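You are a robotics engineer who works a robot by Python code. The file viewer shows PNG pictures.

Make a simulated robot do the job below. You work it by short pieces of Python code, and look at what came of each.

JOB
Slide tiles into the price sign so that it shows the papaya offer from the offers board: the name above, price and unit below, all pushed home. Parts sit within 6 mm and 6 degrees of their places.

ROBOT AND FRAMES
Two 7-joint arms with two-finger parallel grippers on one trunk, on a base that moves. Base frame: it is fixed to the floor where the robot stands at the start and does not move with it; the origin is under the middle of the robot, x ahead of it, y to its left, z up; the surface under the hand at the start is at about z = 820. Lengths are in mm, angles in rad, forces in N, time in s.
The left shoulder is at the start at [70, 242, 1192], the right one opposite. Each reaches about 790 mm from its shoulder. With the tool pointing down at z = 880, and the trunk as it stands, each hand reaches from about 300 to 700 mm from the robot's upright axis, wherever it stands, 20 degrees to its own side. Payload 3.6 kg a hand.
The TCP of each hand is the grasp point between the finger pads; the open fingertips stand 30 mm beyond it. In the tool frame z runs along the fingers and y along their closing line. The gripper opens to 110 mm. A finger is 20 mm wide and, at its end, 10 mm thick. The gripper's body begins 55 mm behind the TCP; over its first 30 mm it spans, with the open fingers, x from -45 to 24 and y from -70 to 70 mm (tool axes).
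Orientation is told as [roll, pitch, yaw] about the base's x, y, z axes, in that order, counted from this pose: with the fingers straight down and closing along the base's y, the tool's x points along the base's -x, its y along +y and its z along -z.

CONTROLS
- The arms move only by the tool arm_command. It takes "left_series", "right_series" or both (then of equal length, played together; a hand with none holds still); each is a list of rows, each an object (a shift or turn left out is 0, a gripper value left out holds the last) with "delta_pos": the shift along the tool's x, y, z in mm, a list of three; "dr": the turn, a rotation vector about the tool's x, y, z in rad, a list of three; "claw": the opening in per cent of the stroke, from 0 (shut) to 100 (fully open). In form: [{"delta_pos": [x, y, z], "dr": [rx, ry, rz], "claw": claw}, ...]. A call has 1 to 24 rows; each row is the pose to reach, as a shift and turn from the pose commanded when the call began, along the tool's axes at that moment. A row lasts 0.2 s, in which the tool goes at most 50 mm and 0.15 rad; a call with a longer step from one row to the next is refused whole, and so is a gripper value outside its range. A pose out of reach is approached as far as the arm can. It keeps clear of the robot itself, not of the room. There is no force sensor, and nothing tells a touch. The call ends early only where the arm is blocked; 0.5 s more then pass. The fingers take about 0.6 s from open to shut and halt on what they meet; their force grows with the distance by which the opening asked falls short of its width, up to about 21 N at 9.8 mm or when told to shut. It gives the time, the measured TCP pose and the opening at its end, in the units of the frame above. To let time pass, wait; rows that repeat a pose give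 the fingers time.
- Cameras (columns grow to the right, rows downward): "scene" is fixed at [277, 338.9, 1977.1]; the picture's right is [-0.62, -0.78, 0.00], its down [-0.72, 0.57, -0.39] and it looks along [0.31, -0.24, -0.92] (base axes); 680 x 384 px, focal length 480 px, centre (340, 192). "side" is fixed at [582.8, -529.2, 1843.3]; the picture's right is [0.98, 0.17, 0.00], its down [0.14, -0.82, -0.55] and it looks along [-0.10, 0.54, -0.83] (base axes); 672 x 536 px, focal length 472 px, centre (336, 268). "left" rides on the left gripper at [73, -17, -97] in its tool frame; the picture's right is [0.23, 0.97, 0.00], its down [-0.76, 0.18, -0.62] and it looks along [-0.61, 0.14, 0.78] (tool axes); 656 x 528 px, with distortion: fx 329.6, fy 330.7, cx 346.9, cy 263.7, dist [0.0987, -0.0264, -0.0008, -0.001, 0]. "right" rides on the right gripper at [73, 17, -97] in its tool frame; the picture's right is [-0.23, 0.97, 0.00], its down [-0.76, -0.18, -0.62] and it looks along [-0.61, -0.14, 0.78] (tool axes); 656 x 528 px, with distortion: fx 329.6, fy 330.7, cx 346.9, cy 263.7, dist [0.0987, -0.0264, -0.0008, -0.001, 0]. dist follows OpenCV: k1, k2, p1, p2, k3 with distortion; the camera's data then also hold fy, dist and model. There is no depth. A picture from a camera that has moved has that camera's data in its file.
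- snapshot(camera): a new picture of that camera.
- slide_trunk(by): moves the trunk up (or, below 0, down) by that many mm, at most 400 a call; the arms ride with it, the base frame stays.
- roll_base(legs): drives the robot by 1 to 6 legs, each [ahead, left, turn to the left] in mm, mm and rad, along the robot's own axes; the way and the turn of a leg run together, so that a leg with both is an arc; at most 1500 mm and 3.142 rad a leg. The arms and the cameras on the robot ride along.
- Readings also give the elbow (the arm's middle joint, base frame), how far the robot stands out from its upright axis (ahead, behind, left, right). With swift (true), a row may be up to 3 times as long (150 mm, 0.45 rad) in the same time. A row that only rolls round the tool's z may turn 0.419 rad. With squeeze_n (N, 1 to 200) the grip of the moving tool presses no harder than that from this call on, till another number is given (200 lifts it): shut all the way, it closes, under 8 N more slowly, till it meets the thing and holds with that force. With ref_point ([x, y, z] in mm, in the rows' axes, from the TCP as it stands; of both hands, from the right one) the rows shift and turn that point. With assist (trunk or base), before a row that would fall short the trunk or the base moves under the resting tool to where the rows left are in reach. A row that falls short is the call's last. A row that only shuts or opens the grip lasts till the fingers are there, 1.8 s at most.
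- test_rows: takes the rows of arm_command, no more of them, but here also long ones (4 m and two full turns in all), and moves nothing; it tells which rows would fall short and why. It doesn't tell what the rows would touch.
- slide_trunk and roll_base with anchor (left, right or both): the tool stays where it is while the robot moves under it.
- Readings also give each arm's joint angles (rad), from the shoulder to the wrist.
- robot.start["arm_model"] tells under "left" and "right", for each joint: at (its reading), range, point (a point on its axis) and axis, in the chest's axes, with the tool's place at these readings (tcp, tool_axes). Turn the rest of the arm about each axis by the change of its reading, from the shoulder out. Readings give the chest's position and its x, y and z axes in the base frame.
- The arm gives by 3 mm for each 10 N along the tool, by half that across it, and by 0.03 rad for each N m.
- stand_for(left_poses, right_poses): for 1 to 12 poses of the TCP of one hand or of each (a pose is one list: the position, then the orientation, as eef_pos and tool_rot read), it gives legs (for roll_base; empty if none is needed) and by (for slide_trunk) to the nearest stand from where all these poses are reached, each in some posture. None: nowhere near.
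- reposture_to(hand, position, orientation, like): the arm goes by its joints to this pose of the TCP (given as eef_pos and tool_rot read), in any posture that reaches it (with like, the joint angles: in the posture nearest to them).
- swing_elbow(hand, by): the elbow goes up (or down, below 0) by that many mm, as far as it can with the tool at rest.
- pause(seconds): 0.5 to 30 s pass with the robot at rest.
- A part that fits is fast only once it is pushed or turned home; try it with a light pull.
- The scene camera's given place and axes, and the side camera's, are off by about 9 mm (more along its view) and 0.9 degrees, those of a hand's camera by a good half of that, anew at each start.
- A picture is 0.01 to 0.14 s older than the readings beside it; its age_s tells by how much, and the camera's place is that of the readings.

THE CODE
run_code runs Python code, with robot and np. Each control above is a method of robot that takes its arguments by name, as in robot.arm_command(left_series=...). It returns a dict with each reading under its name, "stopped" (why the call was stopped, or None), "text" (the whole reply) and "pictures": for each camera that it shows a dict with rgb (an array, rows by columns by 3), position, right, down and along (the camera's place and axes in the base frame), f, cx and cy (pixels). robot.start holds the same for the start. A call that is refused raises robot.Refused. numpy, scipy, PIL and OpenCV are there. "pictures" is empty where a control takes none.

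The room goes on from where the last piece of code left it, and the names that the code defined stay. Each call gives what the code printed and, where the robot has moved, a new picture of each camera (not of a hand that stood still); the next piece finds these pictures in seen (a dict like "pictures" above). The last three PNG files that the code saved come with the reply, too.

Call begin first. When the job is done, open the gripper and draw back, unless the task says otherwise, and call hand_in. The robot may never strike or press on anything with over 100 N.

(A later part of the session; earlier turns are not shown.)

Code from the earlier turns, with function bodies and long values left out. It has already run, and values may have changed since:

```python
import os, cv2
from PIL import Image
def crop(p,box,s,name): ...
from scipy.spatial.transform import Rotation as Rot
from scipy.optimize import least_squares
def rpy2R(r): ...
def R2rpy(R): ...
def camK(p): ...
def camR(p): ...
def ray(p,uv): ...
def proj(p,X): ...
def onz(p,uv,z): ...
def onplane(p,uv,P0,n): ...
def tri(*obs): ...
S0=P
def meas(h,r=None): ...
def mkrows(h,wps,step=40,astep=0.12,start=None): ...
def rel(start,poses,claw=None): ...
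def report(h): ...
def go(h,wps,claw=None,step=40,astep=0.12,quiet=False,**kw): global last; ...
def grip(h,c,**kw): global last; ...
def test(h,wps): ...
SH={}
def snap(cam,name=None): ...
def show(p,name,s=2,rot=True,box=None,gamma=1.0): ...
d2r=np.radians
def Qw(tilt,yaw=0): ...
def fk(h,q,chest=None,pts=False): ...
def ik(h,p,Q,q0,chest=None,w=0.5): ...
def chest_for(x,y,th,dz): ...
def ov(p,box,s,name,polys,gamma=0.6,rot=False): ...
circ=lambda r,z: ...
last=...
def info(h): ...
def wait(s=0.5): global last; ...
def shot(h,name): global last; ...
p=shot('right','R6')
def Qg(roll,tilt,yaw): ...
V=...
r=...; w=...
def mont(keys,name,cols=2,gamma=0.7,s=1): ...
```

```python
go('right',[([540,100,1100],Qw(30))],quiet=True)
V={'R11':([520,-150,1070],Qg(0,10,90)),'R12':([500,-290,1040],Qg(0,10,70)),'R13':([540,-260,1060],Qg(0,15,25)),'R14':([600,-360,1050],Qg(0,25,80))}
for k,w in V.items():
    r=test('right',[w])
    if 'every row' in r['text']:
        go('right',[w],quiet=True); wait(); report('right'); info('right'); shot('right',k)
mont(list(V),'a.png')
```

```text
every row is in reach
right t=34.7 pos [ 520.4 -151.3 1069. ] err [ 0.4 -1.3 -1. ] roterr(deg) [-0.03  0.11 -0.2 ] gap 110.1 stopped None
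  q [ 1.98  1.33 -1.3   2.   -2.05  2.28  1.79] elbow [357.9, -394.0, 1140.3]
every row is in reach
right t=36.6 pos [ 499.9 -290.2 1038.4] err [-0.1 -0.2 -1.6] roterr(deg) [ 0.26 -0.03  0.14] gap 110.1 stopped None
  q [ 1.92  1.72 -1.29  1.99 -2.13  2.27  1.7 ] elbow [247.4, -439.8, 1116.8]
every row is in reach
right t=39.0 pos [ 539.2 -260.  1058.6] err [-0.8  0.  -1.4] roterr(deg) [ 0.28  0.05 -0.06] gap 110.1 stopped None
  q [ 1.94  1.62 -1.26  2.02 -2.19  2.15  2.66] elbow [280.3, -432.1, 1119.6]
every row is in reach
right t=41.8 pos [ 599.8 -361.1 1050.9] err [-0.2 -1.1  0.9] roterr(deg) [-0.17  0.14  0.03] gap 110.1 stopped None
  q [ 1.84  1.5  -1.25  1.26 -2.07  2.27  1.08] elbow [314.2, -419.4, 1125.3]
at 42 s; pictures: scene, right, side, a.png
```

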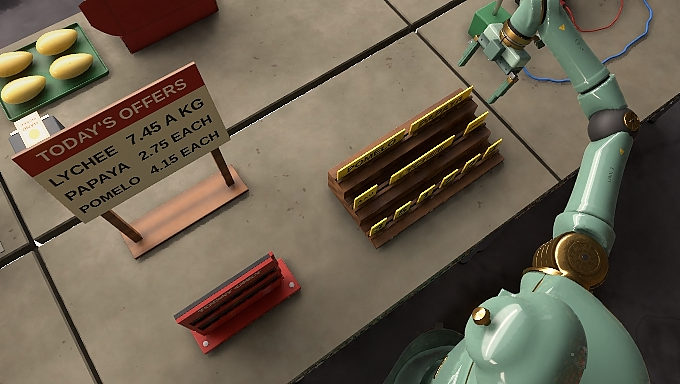

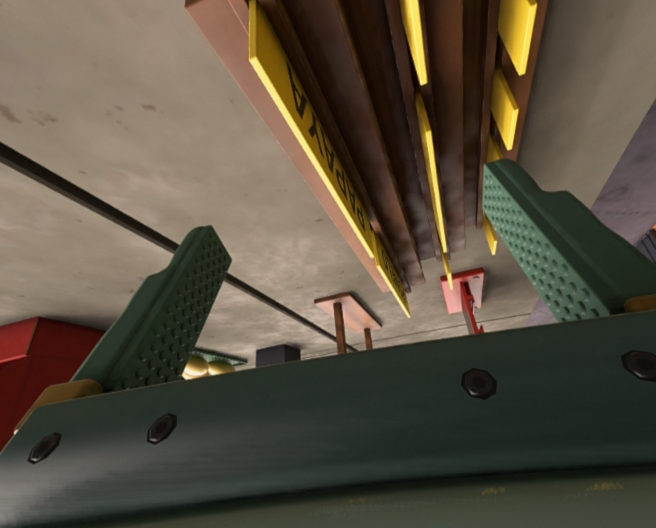

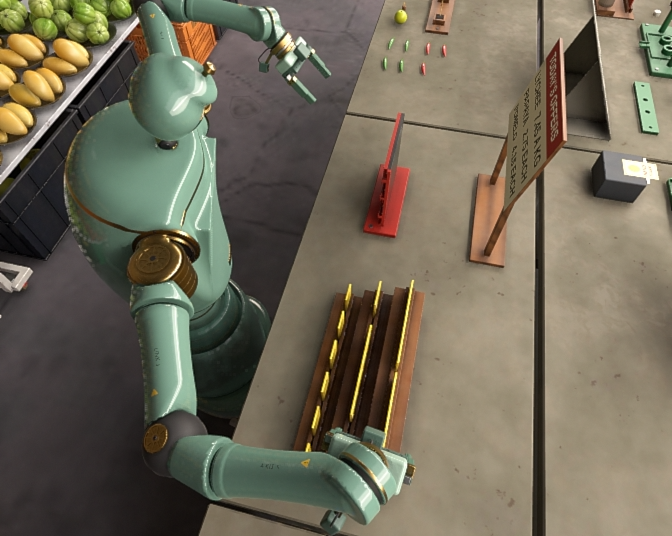

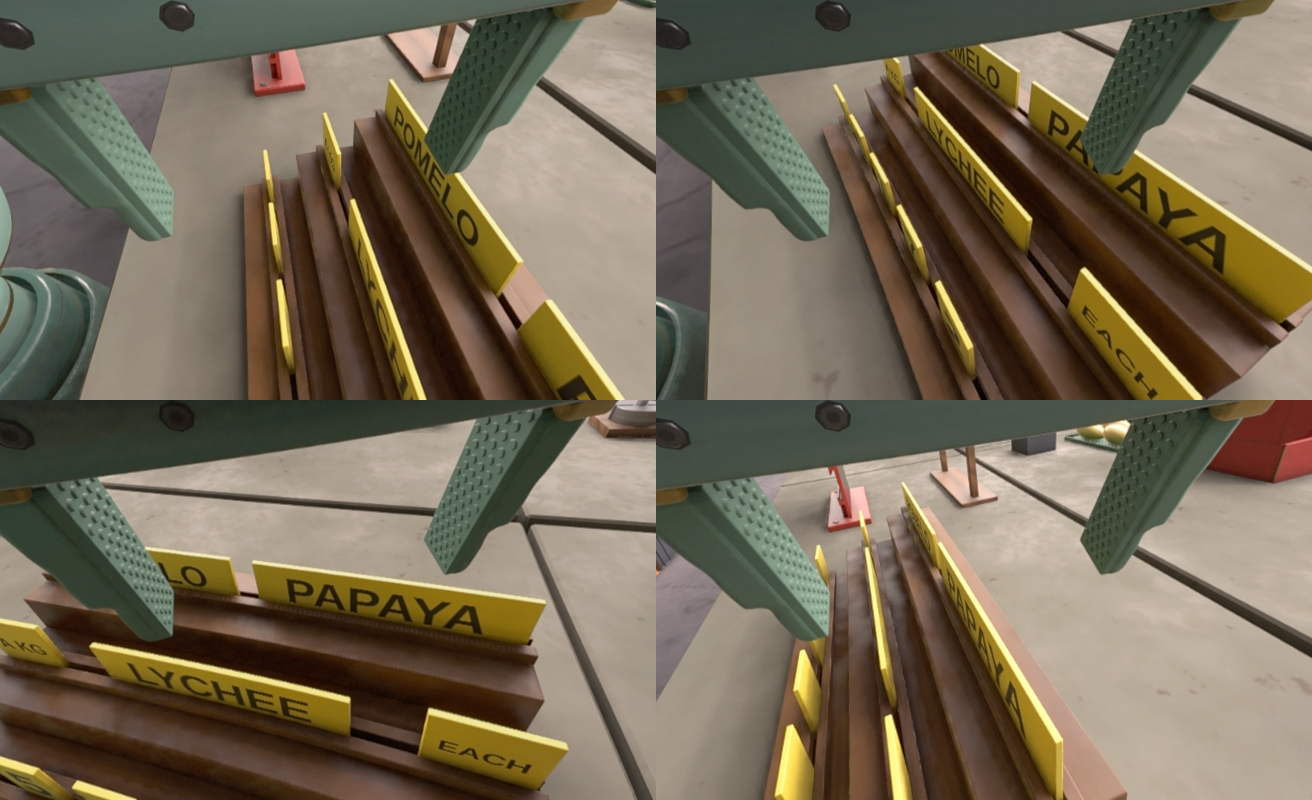

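```python
def handmask(h):
    m=np.full((528,656),255,np.uint8)
    if h=='right':
        polys=[[(0,425),(40,385),(75,372),(140,278),(165,262),(190,225),(212,220),(238,258),(188,372),(555,315),(478,212),(480,160),(505,153),(545,185),(575,190),(656,255),(656,528),(0,528)]]
    else:
        polys=[[(0,240),(100,168),(140,165),(175,138),(207,145),(207,200),(138,292),(500,352),(455,250),(478,210),(505,215),(530,250),(555,262),(630,362),(656,378),(656,528),(0,528)]]
    for P_ in polys: cv2.fillPoly(m,[np.array(P_,np.int32)],0)
    return cv2.erode(m,np.ones((7,7),np.uint8))
MASK={h:handmask(h) for h in('left','right')}
sift=cv2.SIFT_create(contrastThreshold=0.012)
FE={}
def feats(k):
    if k not in FE:
        h='right' if k[0]=='R' else 'left'
        g=cv2.cvtColor((255*(np.asarray(SH[k]['rgb'])/255.)**0.7).astype(np.uint8),cv2.COLOR_RGB2GRAY)
        kp,de=sift.detectAndCompute(g,MASK[h]); 
        de=np.sqrt(de/de.sum(1,keepdims=True))
        FE[k]=(np.array([q.pt for q in kp])-0.25,de.astype(np.float32))
    return FE[k]
def normpts(p,uv):
    K,d=camK(p)
    return cv2.undistortPointsIter(np.array(uv,float).reshape(-1,1,2),K,d,None,None,(3,50,1e-9))[:,0]
def rays(p,uv):
    x=normpts(p,uv); v=np.c_[x,np.ones(len(x))]@camR(p).T; return v/np.linalg.norm(v,axis=1,keepdims=True)
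def match(a,b):
    (ua,da),(ub,db)=feats(a),feats(b)
    mm=cv2.BFMatcher().knnMatch(da,db,k=2)
    ij=np.array([(m.queryIdx,m.trainIdx) for m,n in mm if m.distance<0.75*n.distance])
    if len(ij)==0: return ij
    va,vb=rays(SH[a],ua[ij[:,0]]),rays(SH[b],ub[ij[:,1]])
    t=np.array(SH[b]['position'])-np.array(SH[a]['position']);t=t/np.linalg.norm(t)
    n=np.cross(t,va);n/=np.linalg.norm(n,axis=1,keepdims=True)
    e=np.abs((n*vb).sum(1))*330
    return ij[e<10]
keysR=[k for k in SH if k[0]=='R']
MT={}
for i,a in enumerate(keysR):
    for b in keysR[i+1:]:
        ij=match(a,b)
        if len(ij)>=6: MT[a,b]=ij
print({k:len(v) for k,v in MT.items()})
# nominal mount from readings
for k in ['R6','R8','R13']:
    p=SH[k];tp,tQ=p['tcp'];print(tQ.T@(p['position']-tp),np.round(tQ.T@camR(p),4).tolist())
```

```text
{('R0', 'R1'): 77, ('R0', 'R11'): 10, ('R0', 'R12'): 31, ('R0', 'R13'): 46, ('R1', 'R12'): 8, ('R1', 'R13'): 13, ('R2', 'R3'): 90, ('R2', 'R4'): 40, ('R2', 'R5'): 31, ('R2', 'R6'): 13, ('R2', 'R7'): 26, ('R2', 'R8'): 21, ('R2', 'R9'): 18, ('R2', 'R10'): 47, ('R2', 'R11'): 19, ('R2', 'R14'): 7, ('R3', 'R4'): 118, ('R3', 'R5'): 91, ('R3', 'R6'): 42, ('R3', 'R7'): 38, ('R3', 'R8'): 22, ('R3', 'R9'): 17, ('R3', 'R10'): 95, ('R4', 'R5'): 308, ('R4', 'R6'): 100, ('R4', 'R7'): 34, ('R4', 'R8'): 20, ('R4', 'R9'): 14, ('R4', 'R10'): 54, ('R5', 'R6'): 120, ('R5', 'R7'): 26, ('R5', 'R8'): 20, ('R5', 'R9'): 9, ('R5', 'R10'): 40, ('R6', 'R7'): 14, ('R6', 'R8'): 6, ('R7', 'R8'): 11, ('R7', 'R9'): 22, ('R7', 'R10'): 19, ('R7', 'R14'): 6, ('R8', 'R9'): 12, ('R8', 'R10'): 55, ('R11', 'R12'): 9, ('R11', 'R13'): 9, ('R11', 'R14'): 7, ('R12', 'R13'): 64, ('R12', 'R14'): 15, ('R13', 'R14'): 6}
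[ 72.98  17.93 -97.24] [[-0.226, -0.7615, -0.6075], [0.9741, -0.1759, -0.1419], [0.0012, -0.6238, 0.7816]]
[ 75.32  17.94 -97.16] [[-0.2262, -0.7601, -0.6092], [0.9741, -0.1774, -0.1402], [-0.0015, -0.6251, 0.7805]]
[ 73.79  17.08 -98.59] [[-0.2246, -0.7613, -0.6083], [0.9745, -0.1747, -0.1411], [0.0012, -0.6244, 0.7811]]
at 42 s; pictures: none, as the robot has not moved
```

```python
def tcp_from(p,h='right'):
    sg=1 if h=='right' else -1
    Mn=MN[h]
    Q=camR(p)@Mn.T
    return np.array(p['position'])-Q@np.array([73,17*sg,-97.]),Q
p=S0['right'];MN={}
for h in('left','right'):
    tp,tQ=meas(h,robot.start);MN[h]=tQ.T@camR(S0[h]);print(h,tQ.T@(S0[h]['position']-tp),np.round(MN[h],4).tolist())
for i in range(2):
    r=robot.snapshot(camera='right');print(r['taken'],tcp_from(r['pictures']['right'])[0])
go('right',[([600,-320,1050],Qg(0,25,88))])
print('pic',tcp_from(last['pictures']['right'])[0] if 'right' in last['pictures'] else None)
for i in range(5):
    r=robot.snapshot(camera='right');print(r['taken'],tcp_from(r['pictures']['right'])[0])
    wait();report('right');print(last['chest position'])
```

```text
left [ 73.93 -16.16 -96.04] [[0.2259, -0.7611, -0.6081], [0.9741, 0.1773, 0.14], [0.0013, -0.624, 0.7815]]
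right [ 73.8   15.6  -95.84] [[-0.2272, -0.7606, -0.6081], [0.9738, -0.1779, -0.1413], [-0.0007, -0.6243, 0.7812]]
 [ 598.5  -362.56 1050.41]
 [ 598.5  -362.56 1050.41]
right t=42.5 pos [ 597.9 -321.9 1048.4] err [-2.1 -1.9 -1.6] roterr(deg) [-0.3   0.06 -0.2 ] gap 110.1 stopped None
pic None
 [ 595.96 -321.   1048.12]
right t=43.0 pos [ 598.  -322.3 1048.4] err [-2.  -2.3 -1.6] roterr(deg) [-0.25  0.06 -0.31] gap 110.1 stopped None
[94.6, 91.5, 1118.6]
 [ 595.99 -321.41 1048.1 ]
right t=43.5 pos [ 598.  -322.4 1048.4] err [-2.  -2.4 -1.6] roterr(deg) [-0.24  0.11 -0.35] gap 110.1 stopped None
[94.6, 91.6, 1118.6]
 [ 596.02 -321.41 1048.1 ]
right t=44.0 pos [ 598.  -322.4 1048.4] err [-2.  -2.4 -1.6] roterr(deg) [-0.24  0.11 -0.35] gap 110.1 stopped None
[94.6, 91.6, 1118.6]
 [ 597.08 -322.72 1048.67]
right t=44.5 pos [ 598.  -322.4 1048.4] err [-2.  -2.4 -1.6] roterr(deg) [-0.24  0.11 -0.35] gap 110.1 stopped None
[94.6, 91.6, 1118.6]
 [ 597.08 -322.72 1048.67]
right t=45.1 pos [ 598.  -322.4 1048.4] err [-2.  -2.4 -1.6] roterr(deg) [-0.24  0.11 -0.35] gap 110.1 stopped None
[94.6, 91.6, 1118.6]
at 45 s; pictures: scene, right, side
```

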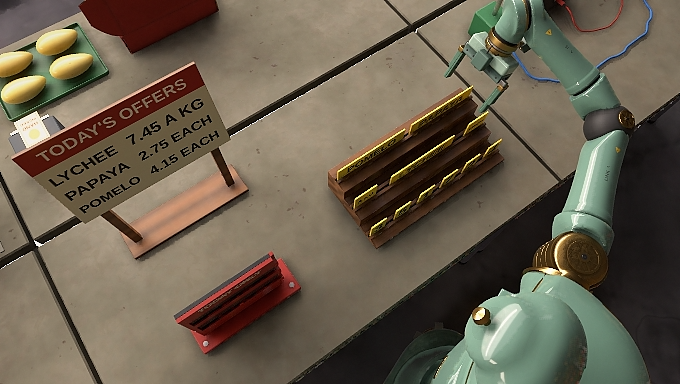

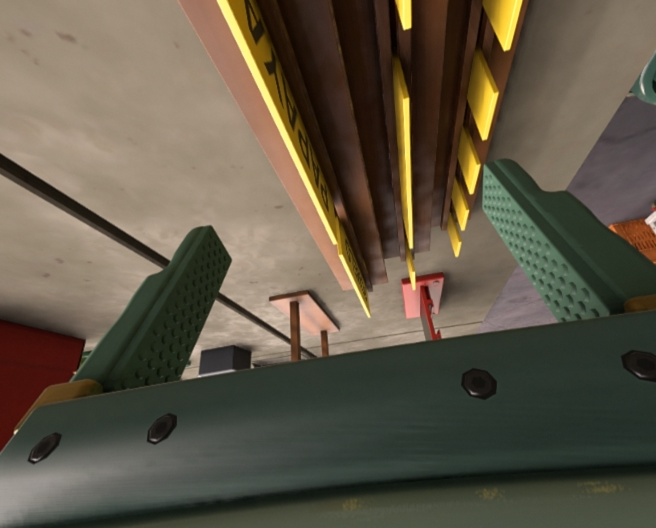

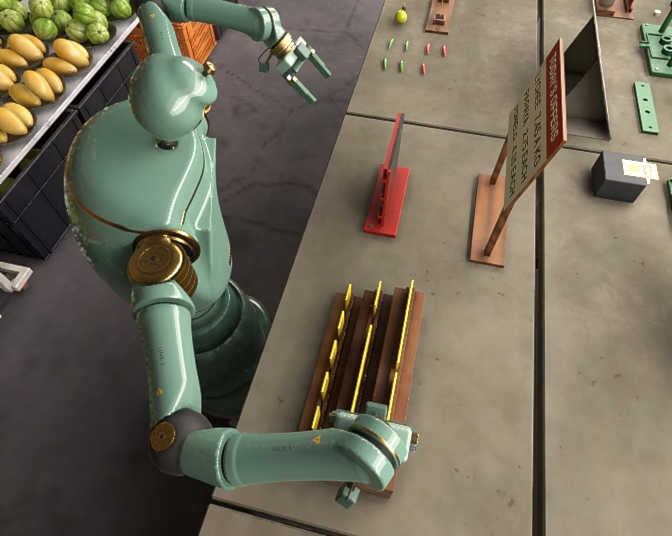

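```python
shot('right','R15')
def pair(items,name,s=4,gamma=0.6):
    ims=[]
    for k,box in items:
        a=(255*(np.asarray(SH[k]['rgb'])/255.)**gamma).astype(np.uint8)[box[1]:box[3],box[0]:box[2]]
        ims.append(cv2.resize(a,None,fx=s,fy=s,interpolation=cv2.INTER_CUBIC)[::-1,::-1])
    Image.fromarray(np.hstack(ims)).save(name)
pair([('R7',(280,10,430,310)),('R8',(260,40,410,340))],'a.png')
pair([('R9',(220,60,400,360)),('R10',(370,0,520,300))],'b.png')
```

```text
at 45 s; pictures: a.png, b.png
```

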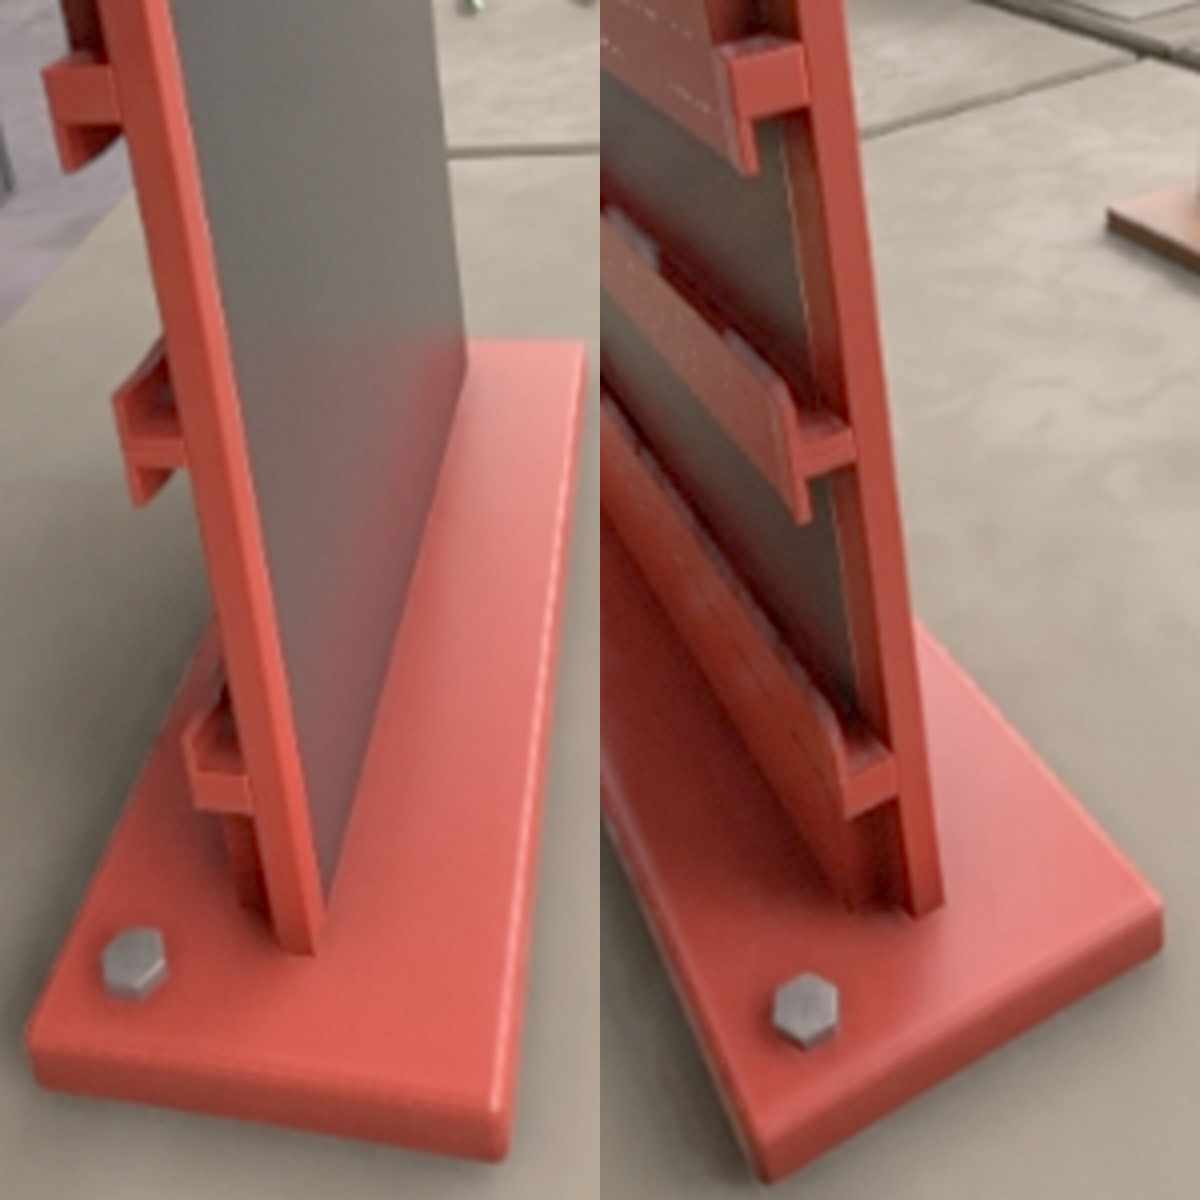

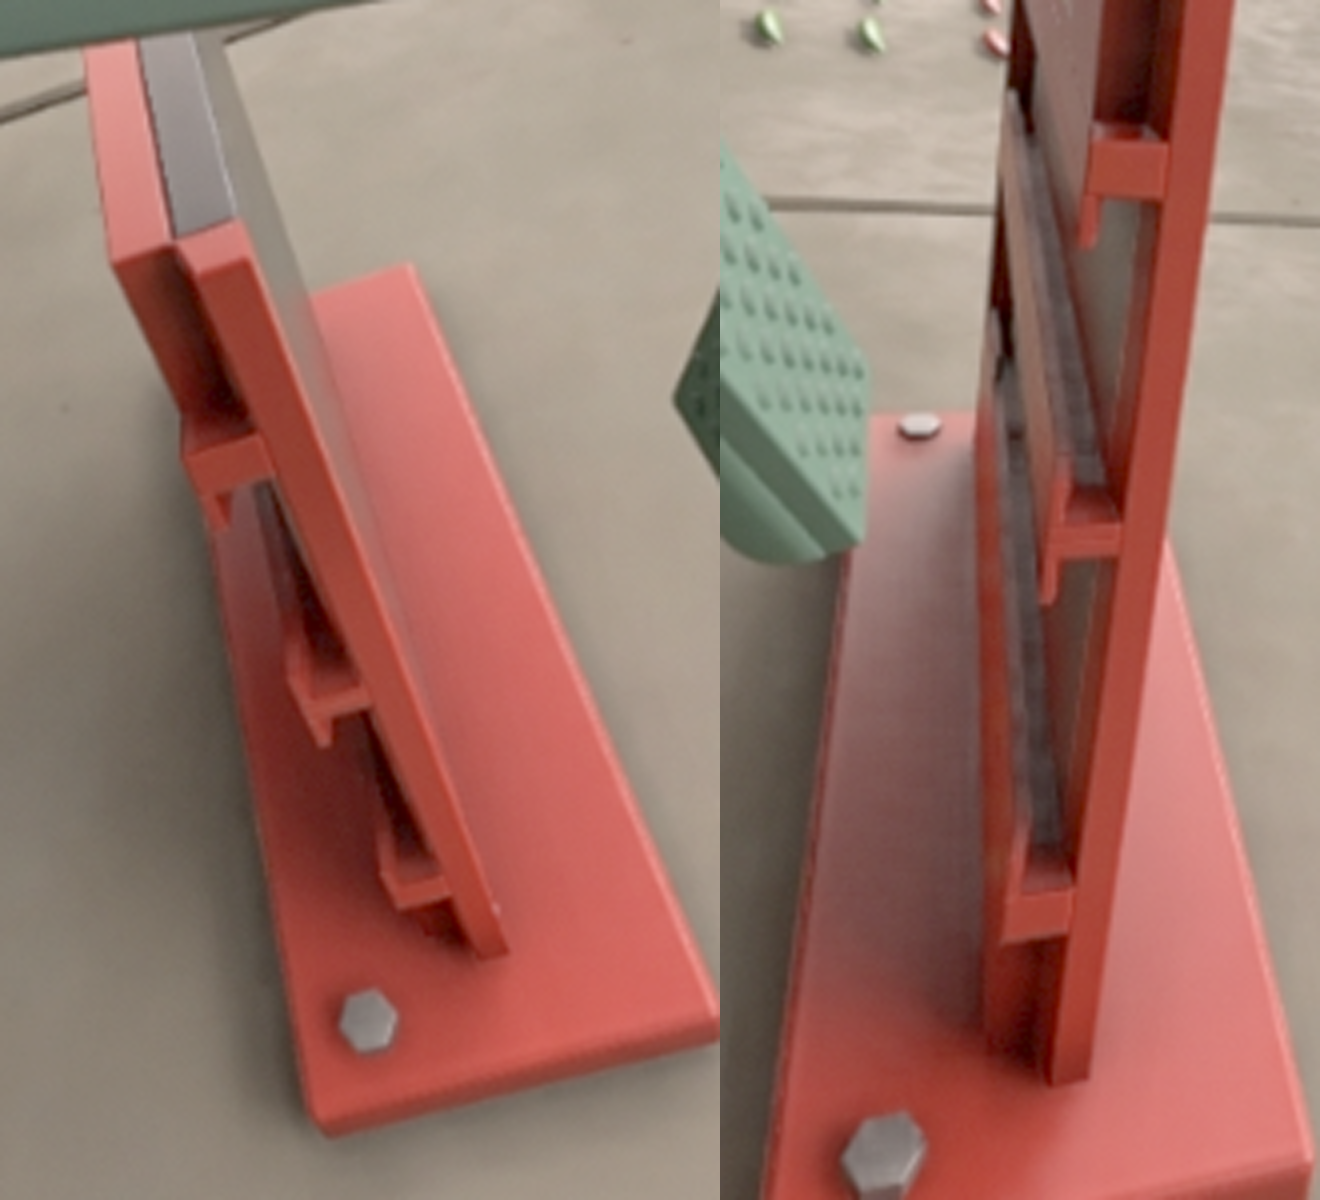

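```python
pair([('R13',(70,0,656,260))],'a.png',s=2.5,gamma=0.7)
pair([('R12',(0,0,490,340))],'b.png',s=3,gamma=0.7)
pair([('R1',(55,80,445,310))],'c.png',s=3.5,gamma=0.7)
```

```text
at 45 s; pictures: a.png, b.png, c.png
```

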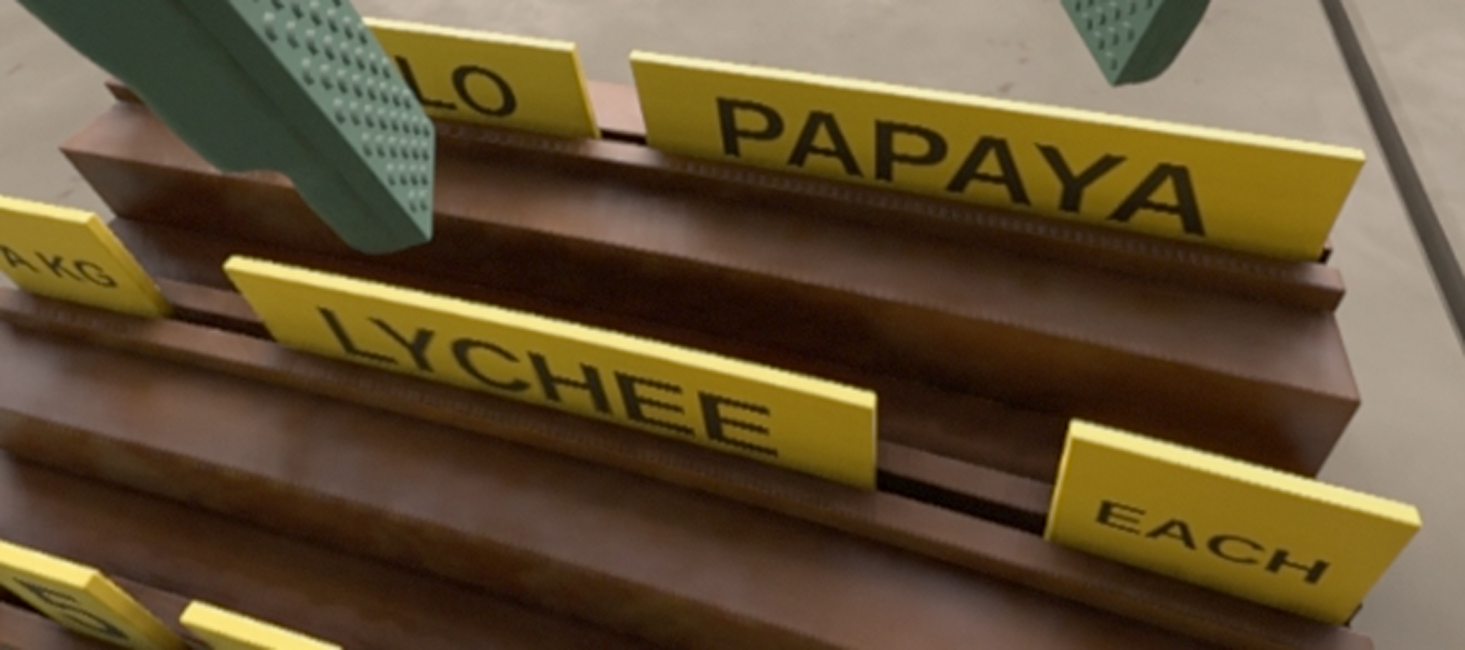

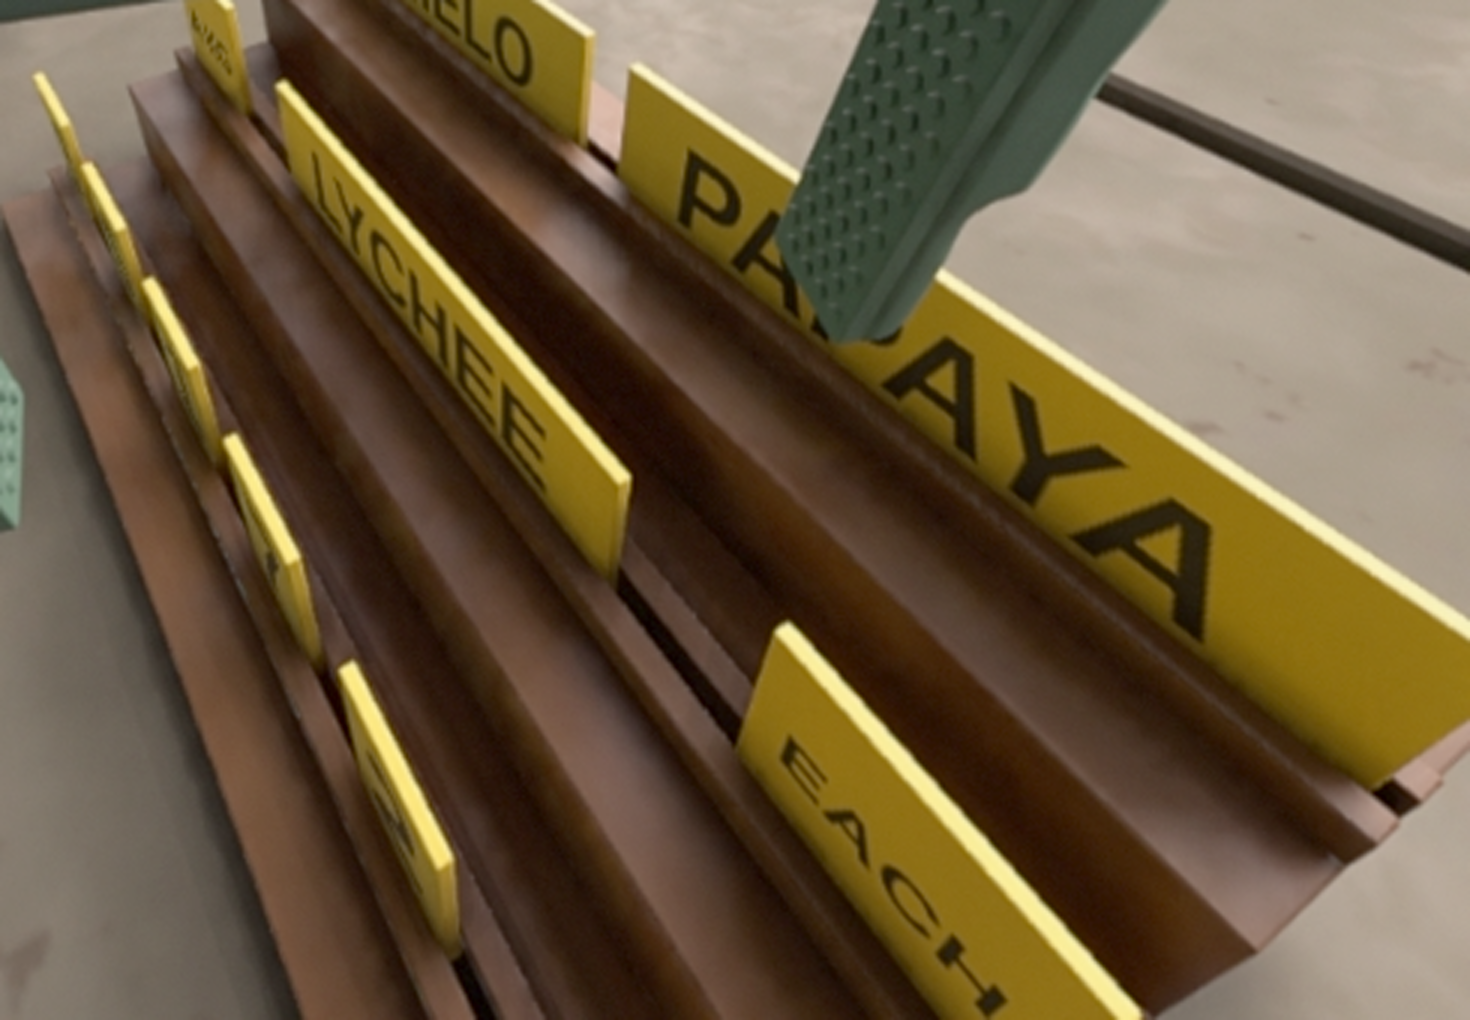

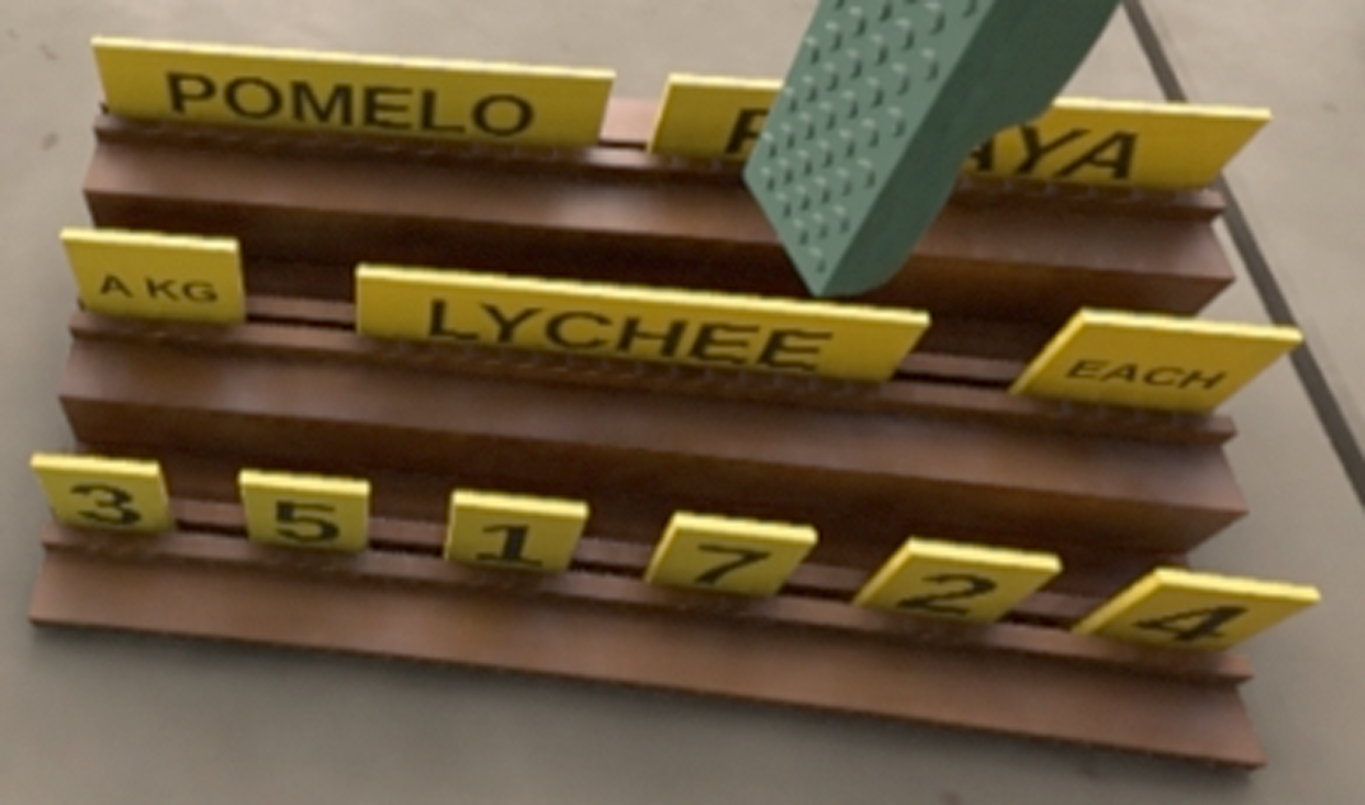

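```python
OB={}
def clk(k,box,s,d,rot=True,off=0):
    for n,(X,Y) in d.items():
        X=X-off
        uv=(box[2]-X/s-0.5,box[3]-Y/s-0.5) if rot else (box[0]+X/s-0.5,box[1]+Y/s-0.5)
        OB.setdefault(n,{})[k]=np.array(uv)
clk('R4',(230,0,480,330),4,dict(A1=(510,1053),A2=(586,1038),A3=(489,927),A4=(577,979),B1=(400,458),B2=(428,612),Bf=(493,501),Bc=(499,538),T1=(318,26),T2=(340,157),Tc=(419,81),C1=(624,1247),C2=(671,1239),D2=(404,592),lime=(291,214),PB=(624,538)))
clk('R5',(230,20,480,350),4,dict(A1=(488,1128),A2=(578,1108),A3=(463,993),A4=(568,1037),B1=(357,413),B2=(392,600),Bf=(470,462),Bc=(478,510),D2=(387,632),lime=(280,275),PB=(620,581)))
clk('R6',(230,20,480,350),4,dict(A1=(387,726),A2=(481,706),A3=(361,593),A4=(471,636),B2=(274,150),Bc=(365,61),C1=(527,967),C2=(584,955),D1=(297,1035),D2=(340,438),lime=(258,176),PB=(583,395)))
clk('R7',(280,10,430,310),4,dict(T1=(41,70),T2=(65,172),B1=(112,396),B2=(135,506),A3=(182,735),A1=(196,807),C1=(278,951),C2=(315,954),D1=(134,959),PB=(586,342)))
clk('R8',(260,40,410,340),4,dict(T1=(728,61),T2=(748,176),Tc=(810,104),Bf=(852,428),Bc=(856,459),B2=(801,525),B1=(782,407),A1=(847,820),A2=(897,794),A4=(892,752),C1=(916,918),C2=(945,903),D1=(806,1005)),off=600)
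clk('R9',(220,60,400,360),4,dict(T1=(184,459),T2=(216,533),B1=(287,680),B2=(320,746),A1=(398,910),A3=(380,872),C1=(481,960),C2=(509,953),D1=(368,1019),E1=(197,273),E2=(251,259),E3=(114,264),PB=(413,263)))
clk('R10',(370,0,520,300),4,dict(T1=(1091,141),T2=(1080,249),Tc=(1164,198),Bf=(1120,523),Bc=(1116,556),B2=(1040,603),B1=(1055,475),A1=(1001,942),A2=(1067,932),A4=(1073,887),C1=(1053,1085),C2=(1089,1079),D1=(884,1150),D2=(920,425)),off=720)
clk('R13',(70,0,656,260),2.5,{'PAP_l':(633,55),'PAP_r':(1363,154),'POM_r':(574,46),'LYC_l':(229,261),'LYC_r':(875,398),'EA_l':(1071,428),'EA_r':(1418,517),'AKG_r':(96,216),'5_r':(92,575),'1_l':(186,609),'s3fr':(1359,402),'s3fl':(62,150)})
clk('R12',(0,0,490,340),3,{'PAP_l':(635,67),'POM_r':(588,33),'LYC_l':(282,84),'LYC_r':(624,479),'EA_l':(783,626),'3_l':(39,75),'5_l':(86,165),'1_l':(149,281),'7_l':(231,436),'7_r':(291,563),'2_l':(347,665),'2_r':(443,858),'s3fr':(1254,951),'s2fl':(131,89)})
clk('R1',(55,80,445,310),3.5,{'POM_l':(94,40),'POM_r':(614,74),'PAP_l':(669,77),'PAP_r':(1269,113),'AKG_l':(62,233),'AKG_r':(237,243),'LYC_l':(357,269),'LYC_r':(928,317),'EA_l':(1082,314),'EA_r':(1300,333),'3_l':(32,460),'3_r':(158,468),'5_l':(241,476),'5_r':(368,486),'1_l':(453,496),'1_r':(586,508),'7_l':(675,519),'7_r':(815,532),'2_l':(910,545),'2_r':(1059,561),'4_l':(1158,576),'4_r':(1319,595),'s3fr':(1233,280),'s3fl':(84,189),'s2fl':(59,396),'s2fr':(1247,510)})
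clk('R0',(270,90,600,320),3.5,{'4_r':(58,390),'4_l':(158,378),'2_r':(221,364),'2_l':(323,351),'7_r':(391,335),'7_l':(496,319),'1_r':(567,303),'1_l':(677,283),'3_r':(950,231),'3_l':(1074,207),'EA_r':(92,567),'EA_l':(233,549),'LYC_r':(326,519),'PAP_r':(124,719),'PAP_l':(546,662),'POM_r':(593,656)},rot=False)
def nomM(h):
    sg=1 if h=='right' else -1
    # nominal camera axes in the tool frame, averaged from the readings
    Ms=[p['tcp'][1].T@camR(p) for k,p in SH.items() if 'tcp' in p and k[0]=='R']
    M=Rot.from_matrix(Ms).mean().as_matrix()
    if h=='left': M=np.diag([1,-1,1])@M@np.diag([-1,1,1])
    return M
MN={h:nomM(h) for h in('left','right')}
TN={'right':np.mean([p['tcp'][1].T@(p['position']-p['tcp'][0]) for k,p in SH.items() if 'tcp' in p],0)};print(TN,MN)
TN={'right':np.array([73,17,-97.]),'left':np.array([73,-17,-97.])}
def tool_of(p,h):
    Q=camR(p)@MN[h].T; t=np.array(p['position'])-Q@TN[h]
    if 'tcp' in p:
        t=(t+p['tcp'][0])/2; Q=Rot.from_matrix([Q,p['tcp'][1]]).mean().as_matrix()
    return t,Q
def BA(keys,OB,MT,HE0=None):
    names=[n for n in OB if sum(k in keys for k in OB[n])>=2]
    hs={k:('right' if k[0]=='R' else 'left') for k in keys}
    T0={k:tool_of(SH[k],hs[k]) for k in keys}
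    X0=np.array([tri(*[(SH[k],uv) for k,uv in OB[n].items() if k in keys])[0] for n in names])
    ob=[(keys.index(k),i,normpts(SH[k],uv)[0]) for i,n in enumerate(names) for k,uv in OB[n].items() if k in keys]
    ki=np.array([o[0] for o in ob]);pi=np.array([o[1] for o in ob]);xn=np.array([o[2] for o in ob])
    ea,eb,xa,xb=[],[],[],[]
    for (a,b),ij in MT.items():
        if a in keys and b in keys:
            ij=ij[:60]
            ea+=[keys.index(a)]*len(ij);eb+=[keys.index(b)]*len(ij)
            xa.append(normpts(SH[a],FE[a][0][ij[:,0]]));xb.append(normpts(SH[b],FE[b][0][ij[:,1]]))
    xa=np.vstack(xa);xb=np.vstack(xb);xa=np.c_[xa,np.ones(len(xa))];xb=np.c_[xb,np.ones(len(xb))]
    nk=len(keys)
    def unpack(x):
        he={'right':x[:6],'left':x[6:12]};dv=x[12:12+6*nk].reshape(nk,6);X=x[12+6*nk:].reshape(-1,3)
        C=[];Rc=[];TT=[]
        for i,k in enumerate(keys):
            h=hs[k];t=T0[k][0]+dv[i,:3];Q=Rot.from_rotvec(d2r(dv[i,3:])).as_matrix()@T0[k][1]
            C.append(t+Q@(TN[h]+he[h][:3]));Rc.append(Q@Rot.from_rotvec(d2r(he[h][3:])).as_matrix()@MN[h]);TT.append((t,Q))
        return he,dv,X,np.array(C),np.array(Rc),TT
    def parts(x):
        he,dv,X,C,Rc,TT=unpack(x)
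        Xc=np.einsum('nji,nj->ni',Rc[ki],X[pi]-C[ki]);r1=(Xc[:,:2]/Xc[:,2:]-xn)*330
        va=np.einsum('nij,nj->ni',Rc[ea],xa);vb=np.einsum('nij,nj->ni',Rc[eb],xb)
        va/=np.linalg.norm(va,axis=1,keepdims=True);vb/=np.linalg.norm(vb,axis=1,keepdims=True)
        t=C[eb]-C[ea];na=np.cross(t,va);nb=np.cross(t,vb)
        r2=330*(na*vb).sum(1)/np.sqrt((na**2).sum(1)+(nb**2).sum(1))
        return r1,r2,he,dv
    rob=lambda r,c:np.sign(r)*c*np.sqrt(np.log1p((r/c)**2))
    def f(x):
        r1,r2,he,dv=parts(x)
        return np.r_[rob(r1.ravel()/0.4,2),rob(r2/0.5,1.5),(dv/np.array([.7,.7,.7,.12,.12,.12])).ravel(),x[:12]/np.array([4,4,4,.5,.5,.5]*2)]
    s=least_squares(f,np.r_[np.zeros(12+6*nk),X0.ravel()],max_nfev=40)
    he,dv,X,C,Rc,TT=unpack(s.x);r1,r2,_,_=parts(s.x)
    sdv=np.sqrt(np.diag(np.linalg.inv(s.jac.T@s.jac)))
    print('he',he,'sd',sdv[:12]);print('rms click',np.sqrt((r1**2).mean()),'med epi',np.median(np.abs(r2)))
    for j in np.where(np.abs(r1).max(1)>1.2)[0]: print('  outlier',keys[ki[j]],names[pi[j]],r1[j])
    CAM={}
    for i,k in enumerate(keys):
        p=dict(SH[k]);p.update(position=C[i],right=Rc[i][:,0],down=Rc[i][:,1],along=Rc[i][:,2],tool=TT[i]);CAM[k]=p
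    return he,dict(zip(names,X)),CAM,dict(zip(keys,dv))
HE,PT,CAM,DV=BA(keysR,OB,MT)
for n,v in PT.items():print(n,v)
for n,v in DV.items():print(n,v)
```

```text
{'right': array([ 73.81,  17.92, -96.86])} {'left': array([[ 0.23, -0.76, -0.61],
       [ 0.97,  0.18,  0.14],
       [-0.  , -0.62,  0.78]]), 'right': array([[-0.23, -0.76, -0.61],
       [ 0.97, -0.18, -0.14],
       [ 0.  , -0.62,  0.78]])}
he {'right': array([-2.67, -1.23,  5.49, -0.49, -0.5 ,  0.23]), 'left': array([ 0., -0., -0.,  0.,  0., -0.])} sd [0.78 0.63 1.14 0.08 0.08 0.08 4.   4.   4.   0.5  0.5  0.5 ]
rms click 0.382560151232222 med epi 0.26516160614900347
  outlier R4 A3 [ 0.15 -4.06]
  outlier R10 B1 [ 0.21 -1.76]
A1 [542.08 270.48 870.68]
A2 [552.81 269.62 870.71]
A3 [541.98 271.22 886.94]
A4 [553.15 270.75 878.92]
B1 [542.04 270.94 957.57]
B2 [542.01 270.57 936.23]
Bf [552.99 270.05 949.8 ]
Bc [552.9  270.18 944.04]
T1 [ 542.15  270.98 1013.24]
T2 [542.01 270.65 996.96]
Tc [ 553.13  270.07 1004.81]
C1 [553.28 270.27 836.84]
C2 [560.09 270.2  836.21]
D2 [538.65 490.52 841.01]
lime [ 497.79 1306.27  848.86]
PB [610.74 502.34 836.09]
D1 [526.27 264.85 839.85]
PAP_l [ 633.13 -186.62  958.99]
PAP_r [ 621.26 -385.02  960.27]
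POM_r [ 632.78 -166.21  960.81]
LYC_l [569.1  -72.76 919.87]
LYC_r [ 557.51 -272.21  921.46]
EA_l [ 555.45 -316.96  930.13]
EA_r [ 551.12 -380.79  931.15]
AKG_r [572.16 -28.64 930.01]
5_r [499.02 -79.22 890.93]
1_l [ 496.88 -108.74  890.01]
s3fr [ 586.76 -387.62  909.65]
s3fl [609.94  38.54 909.25]
3_l [504.57  40.18 890.4 ]
5_l [500.6  -34.55 890.7 ]
7_l [ 493.12 -183.74  890.38]
7_r [ 489.67 -228.68  891.01]
2_l [ 488.87 -258.61  890.83]
2_r [ 485.98 -302.55  892.89]
s2fl [540.63  42.44 868.4 ]
3_r [501.86  -5.05 891.76]
1_r [ 494.31 -153.88  891.3 ]
4_l [ 484.04 -331.72  892.11]
4_r [ 481.23 -377.17  891.58]
R0 [-1.2   0.28 -0.85 -0.03 -0.17  0.03]
R1 [ 1.59  0.16  0.93 -0.05  0.07  0.12]
R2 [-0.26 -0.36 -0.03 -0.28 -0.37  0.33]
R3 [ 0.38  0.92  0.05 -0.02  0.19  0.  ]
R4 [ 0.27  0.91 -0.04 -0.02  0.2   0.04]
R5 [-0.5  -0.24  0.22  0.03  0.03 -0.04]
R6 [-0.35 -0.13 -0.21  0.02 -0.1  -0.08]
R7 [-0.19  0.1   0.31  0.1  -0.01 -0.06]
R8 [ 0.42 -0.42  0.01  0.07  0.05 -0.04]
R9 [-0.19 -0.39  0.01  0.    0.03 -0.08]
R10 [-0.43 -0.38 -0.63  0.08  0.01 -0.12]
R11 [ 0.72 -0.04  0.02  0.04 -0.   -0.09]
R12 [ 0.11 -0.13  0.    0.    0.04  0.03]
R13 [-0.01 -0.37  0.14  0.01  0.08 -0.01]
R14 [-0.37  0.08  0.07  0.04 -0.02  0.  ]
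at 45 s; pictures: none, as the robot has not moved
```

```python
def toolcam(h,t=np.zeros(3),Q=np.eye(3),base=None):
    he=HE[h];Rc=Q@Rot.from_rotvec(d2r(he[3:])).as_matrix()@MN[h]
    p=dict(base or S0[h]);p.update(position=t+Q@(TN[h]+he[:3]),right=Rc[:,0],down=Rc[:,1],along=Rc[:,2],tool=(t,Q));return p
tc=toolcam('right',base=SH['R9'])
clk('R6',(230,20,480,350),4,dict(Fb=(447,603),Ff=(402,608)))
clk('R5',(230,20,480,350),4,dict(Fb=(541,988),Ff=(497,993),Gb=(445,432),Gf=(397,440)))
clk('R4',(230,0,480,330),4,dict(Fb=(553,936),Ff=(515,941),Gb=(473,471),Gf=(436,477)))
clk('R10',(370,0,520,300),4,dict(Fb=(1062,845),Ff=(1032,847),Gb=(1108,487),Gf=(1076,490)),off=720)
for n in ['Fb','Ff','Gb','Gf']: print(n,tri(*[(CAM[k],uv) for k,uv in OB[n].items()]))
pair([('R9',(160,210,250,300)),('R9',(465,145,555,235))],'a.png',s=8)
```

```text
Fb (array([551.55, 278.25, 880.26]), array([0.07, 0.12, 0.21, 0.41]))
Ff (array([546.21, 278.35, 880.96]), array([0.17, 0.18, 0.35, 0.6 ]))
Gb (array([551.57, 277.12, 951.78]), array([0.23, 0.24, 0.32]))
Gf (array([546.27, 276.13, 952.32]), array([0.46, 0.21, 0.35]))
at 45 s; pictures: a.png
```

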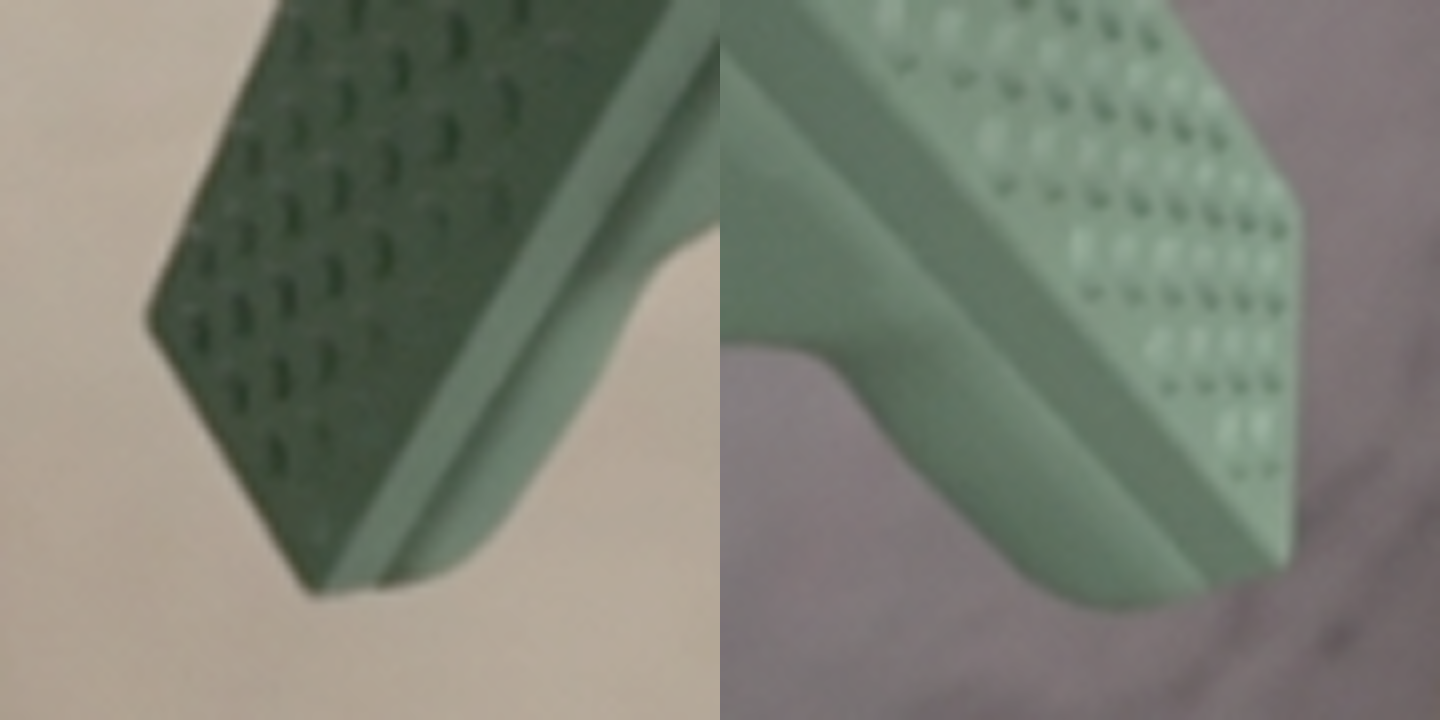

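```python
def uvof(box,s,X,Y,off=0): return (box[2]-(X-off)/s-0.5,box[3]-Y/s-0.5)
FT={'m1':uvof((160,210,250,300),8,143,320),'m2':uvof((160,210,250,300),8,312,601),'p1':uvof((465,145,555,235),8,1303,207,720),'p2':uvof((465,145,555,235),8,1290,568,720)}
for n,uv in FT.items():
    y=-55.05 if n[0]=='m' else 55.05
    print(n,uv,onplane(tc,uv,[0,y,0],[0,1,0]),onplane(tc,uv,[0,0,30],[0,0,1]))
```

```text
m1 (231.625, 259.5) [ -8.54 -55.05  27.09] [-10.47 -56.79  30.  ]
m2 (210.5, 224.375) [ 10.49 -55.05  26.96] [  8.96 -56.87  30.  ]
p1 (481.625, 208.625) [-10.16  55.05  29.6 ] [-10.43  55.18  30.  ]
p2 (483.25, 163.5) [ 9.38 55.05 29.56] [ 9.16 55.19 30.  ]
at 45 s; pictures: none, as the robot has not moved
```

```python
pair([('L3',(220,0,640,350))],'a.png',s=3.3,gamma=0.55)
pair([('L1',(160,0,630,350))],'b.png',s=3,gamma=0.55)
pair([('L4',(40,0,345,290))],'c.png',s=4,gamma=0.55)
```

```text
at 45 s; pictures: a.png, b.png, c.png
```

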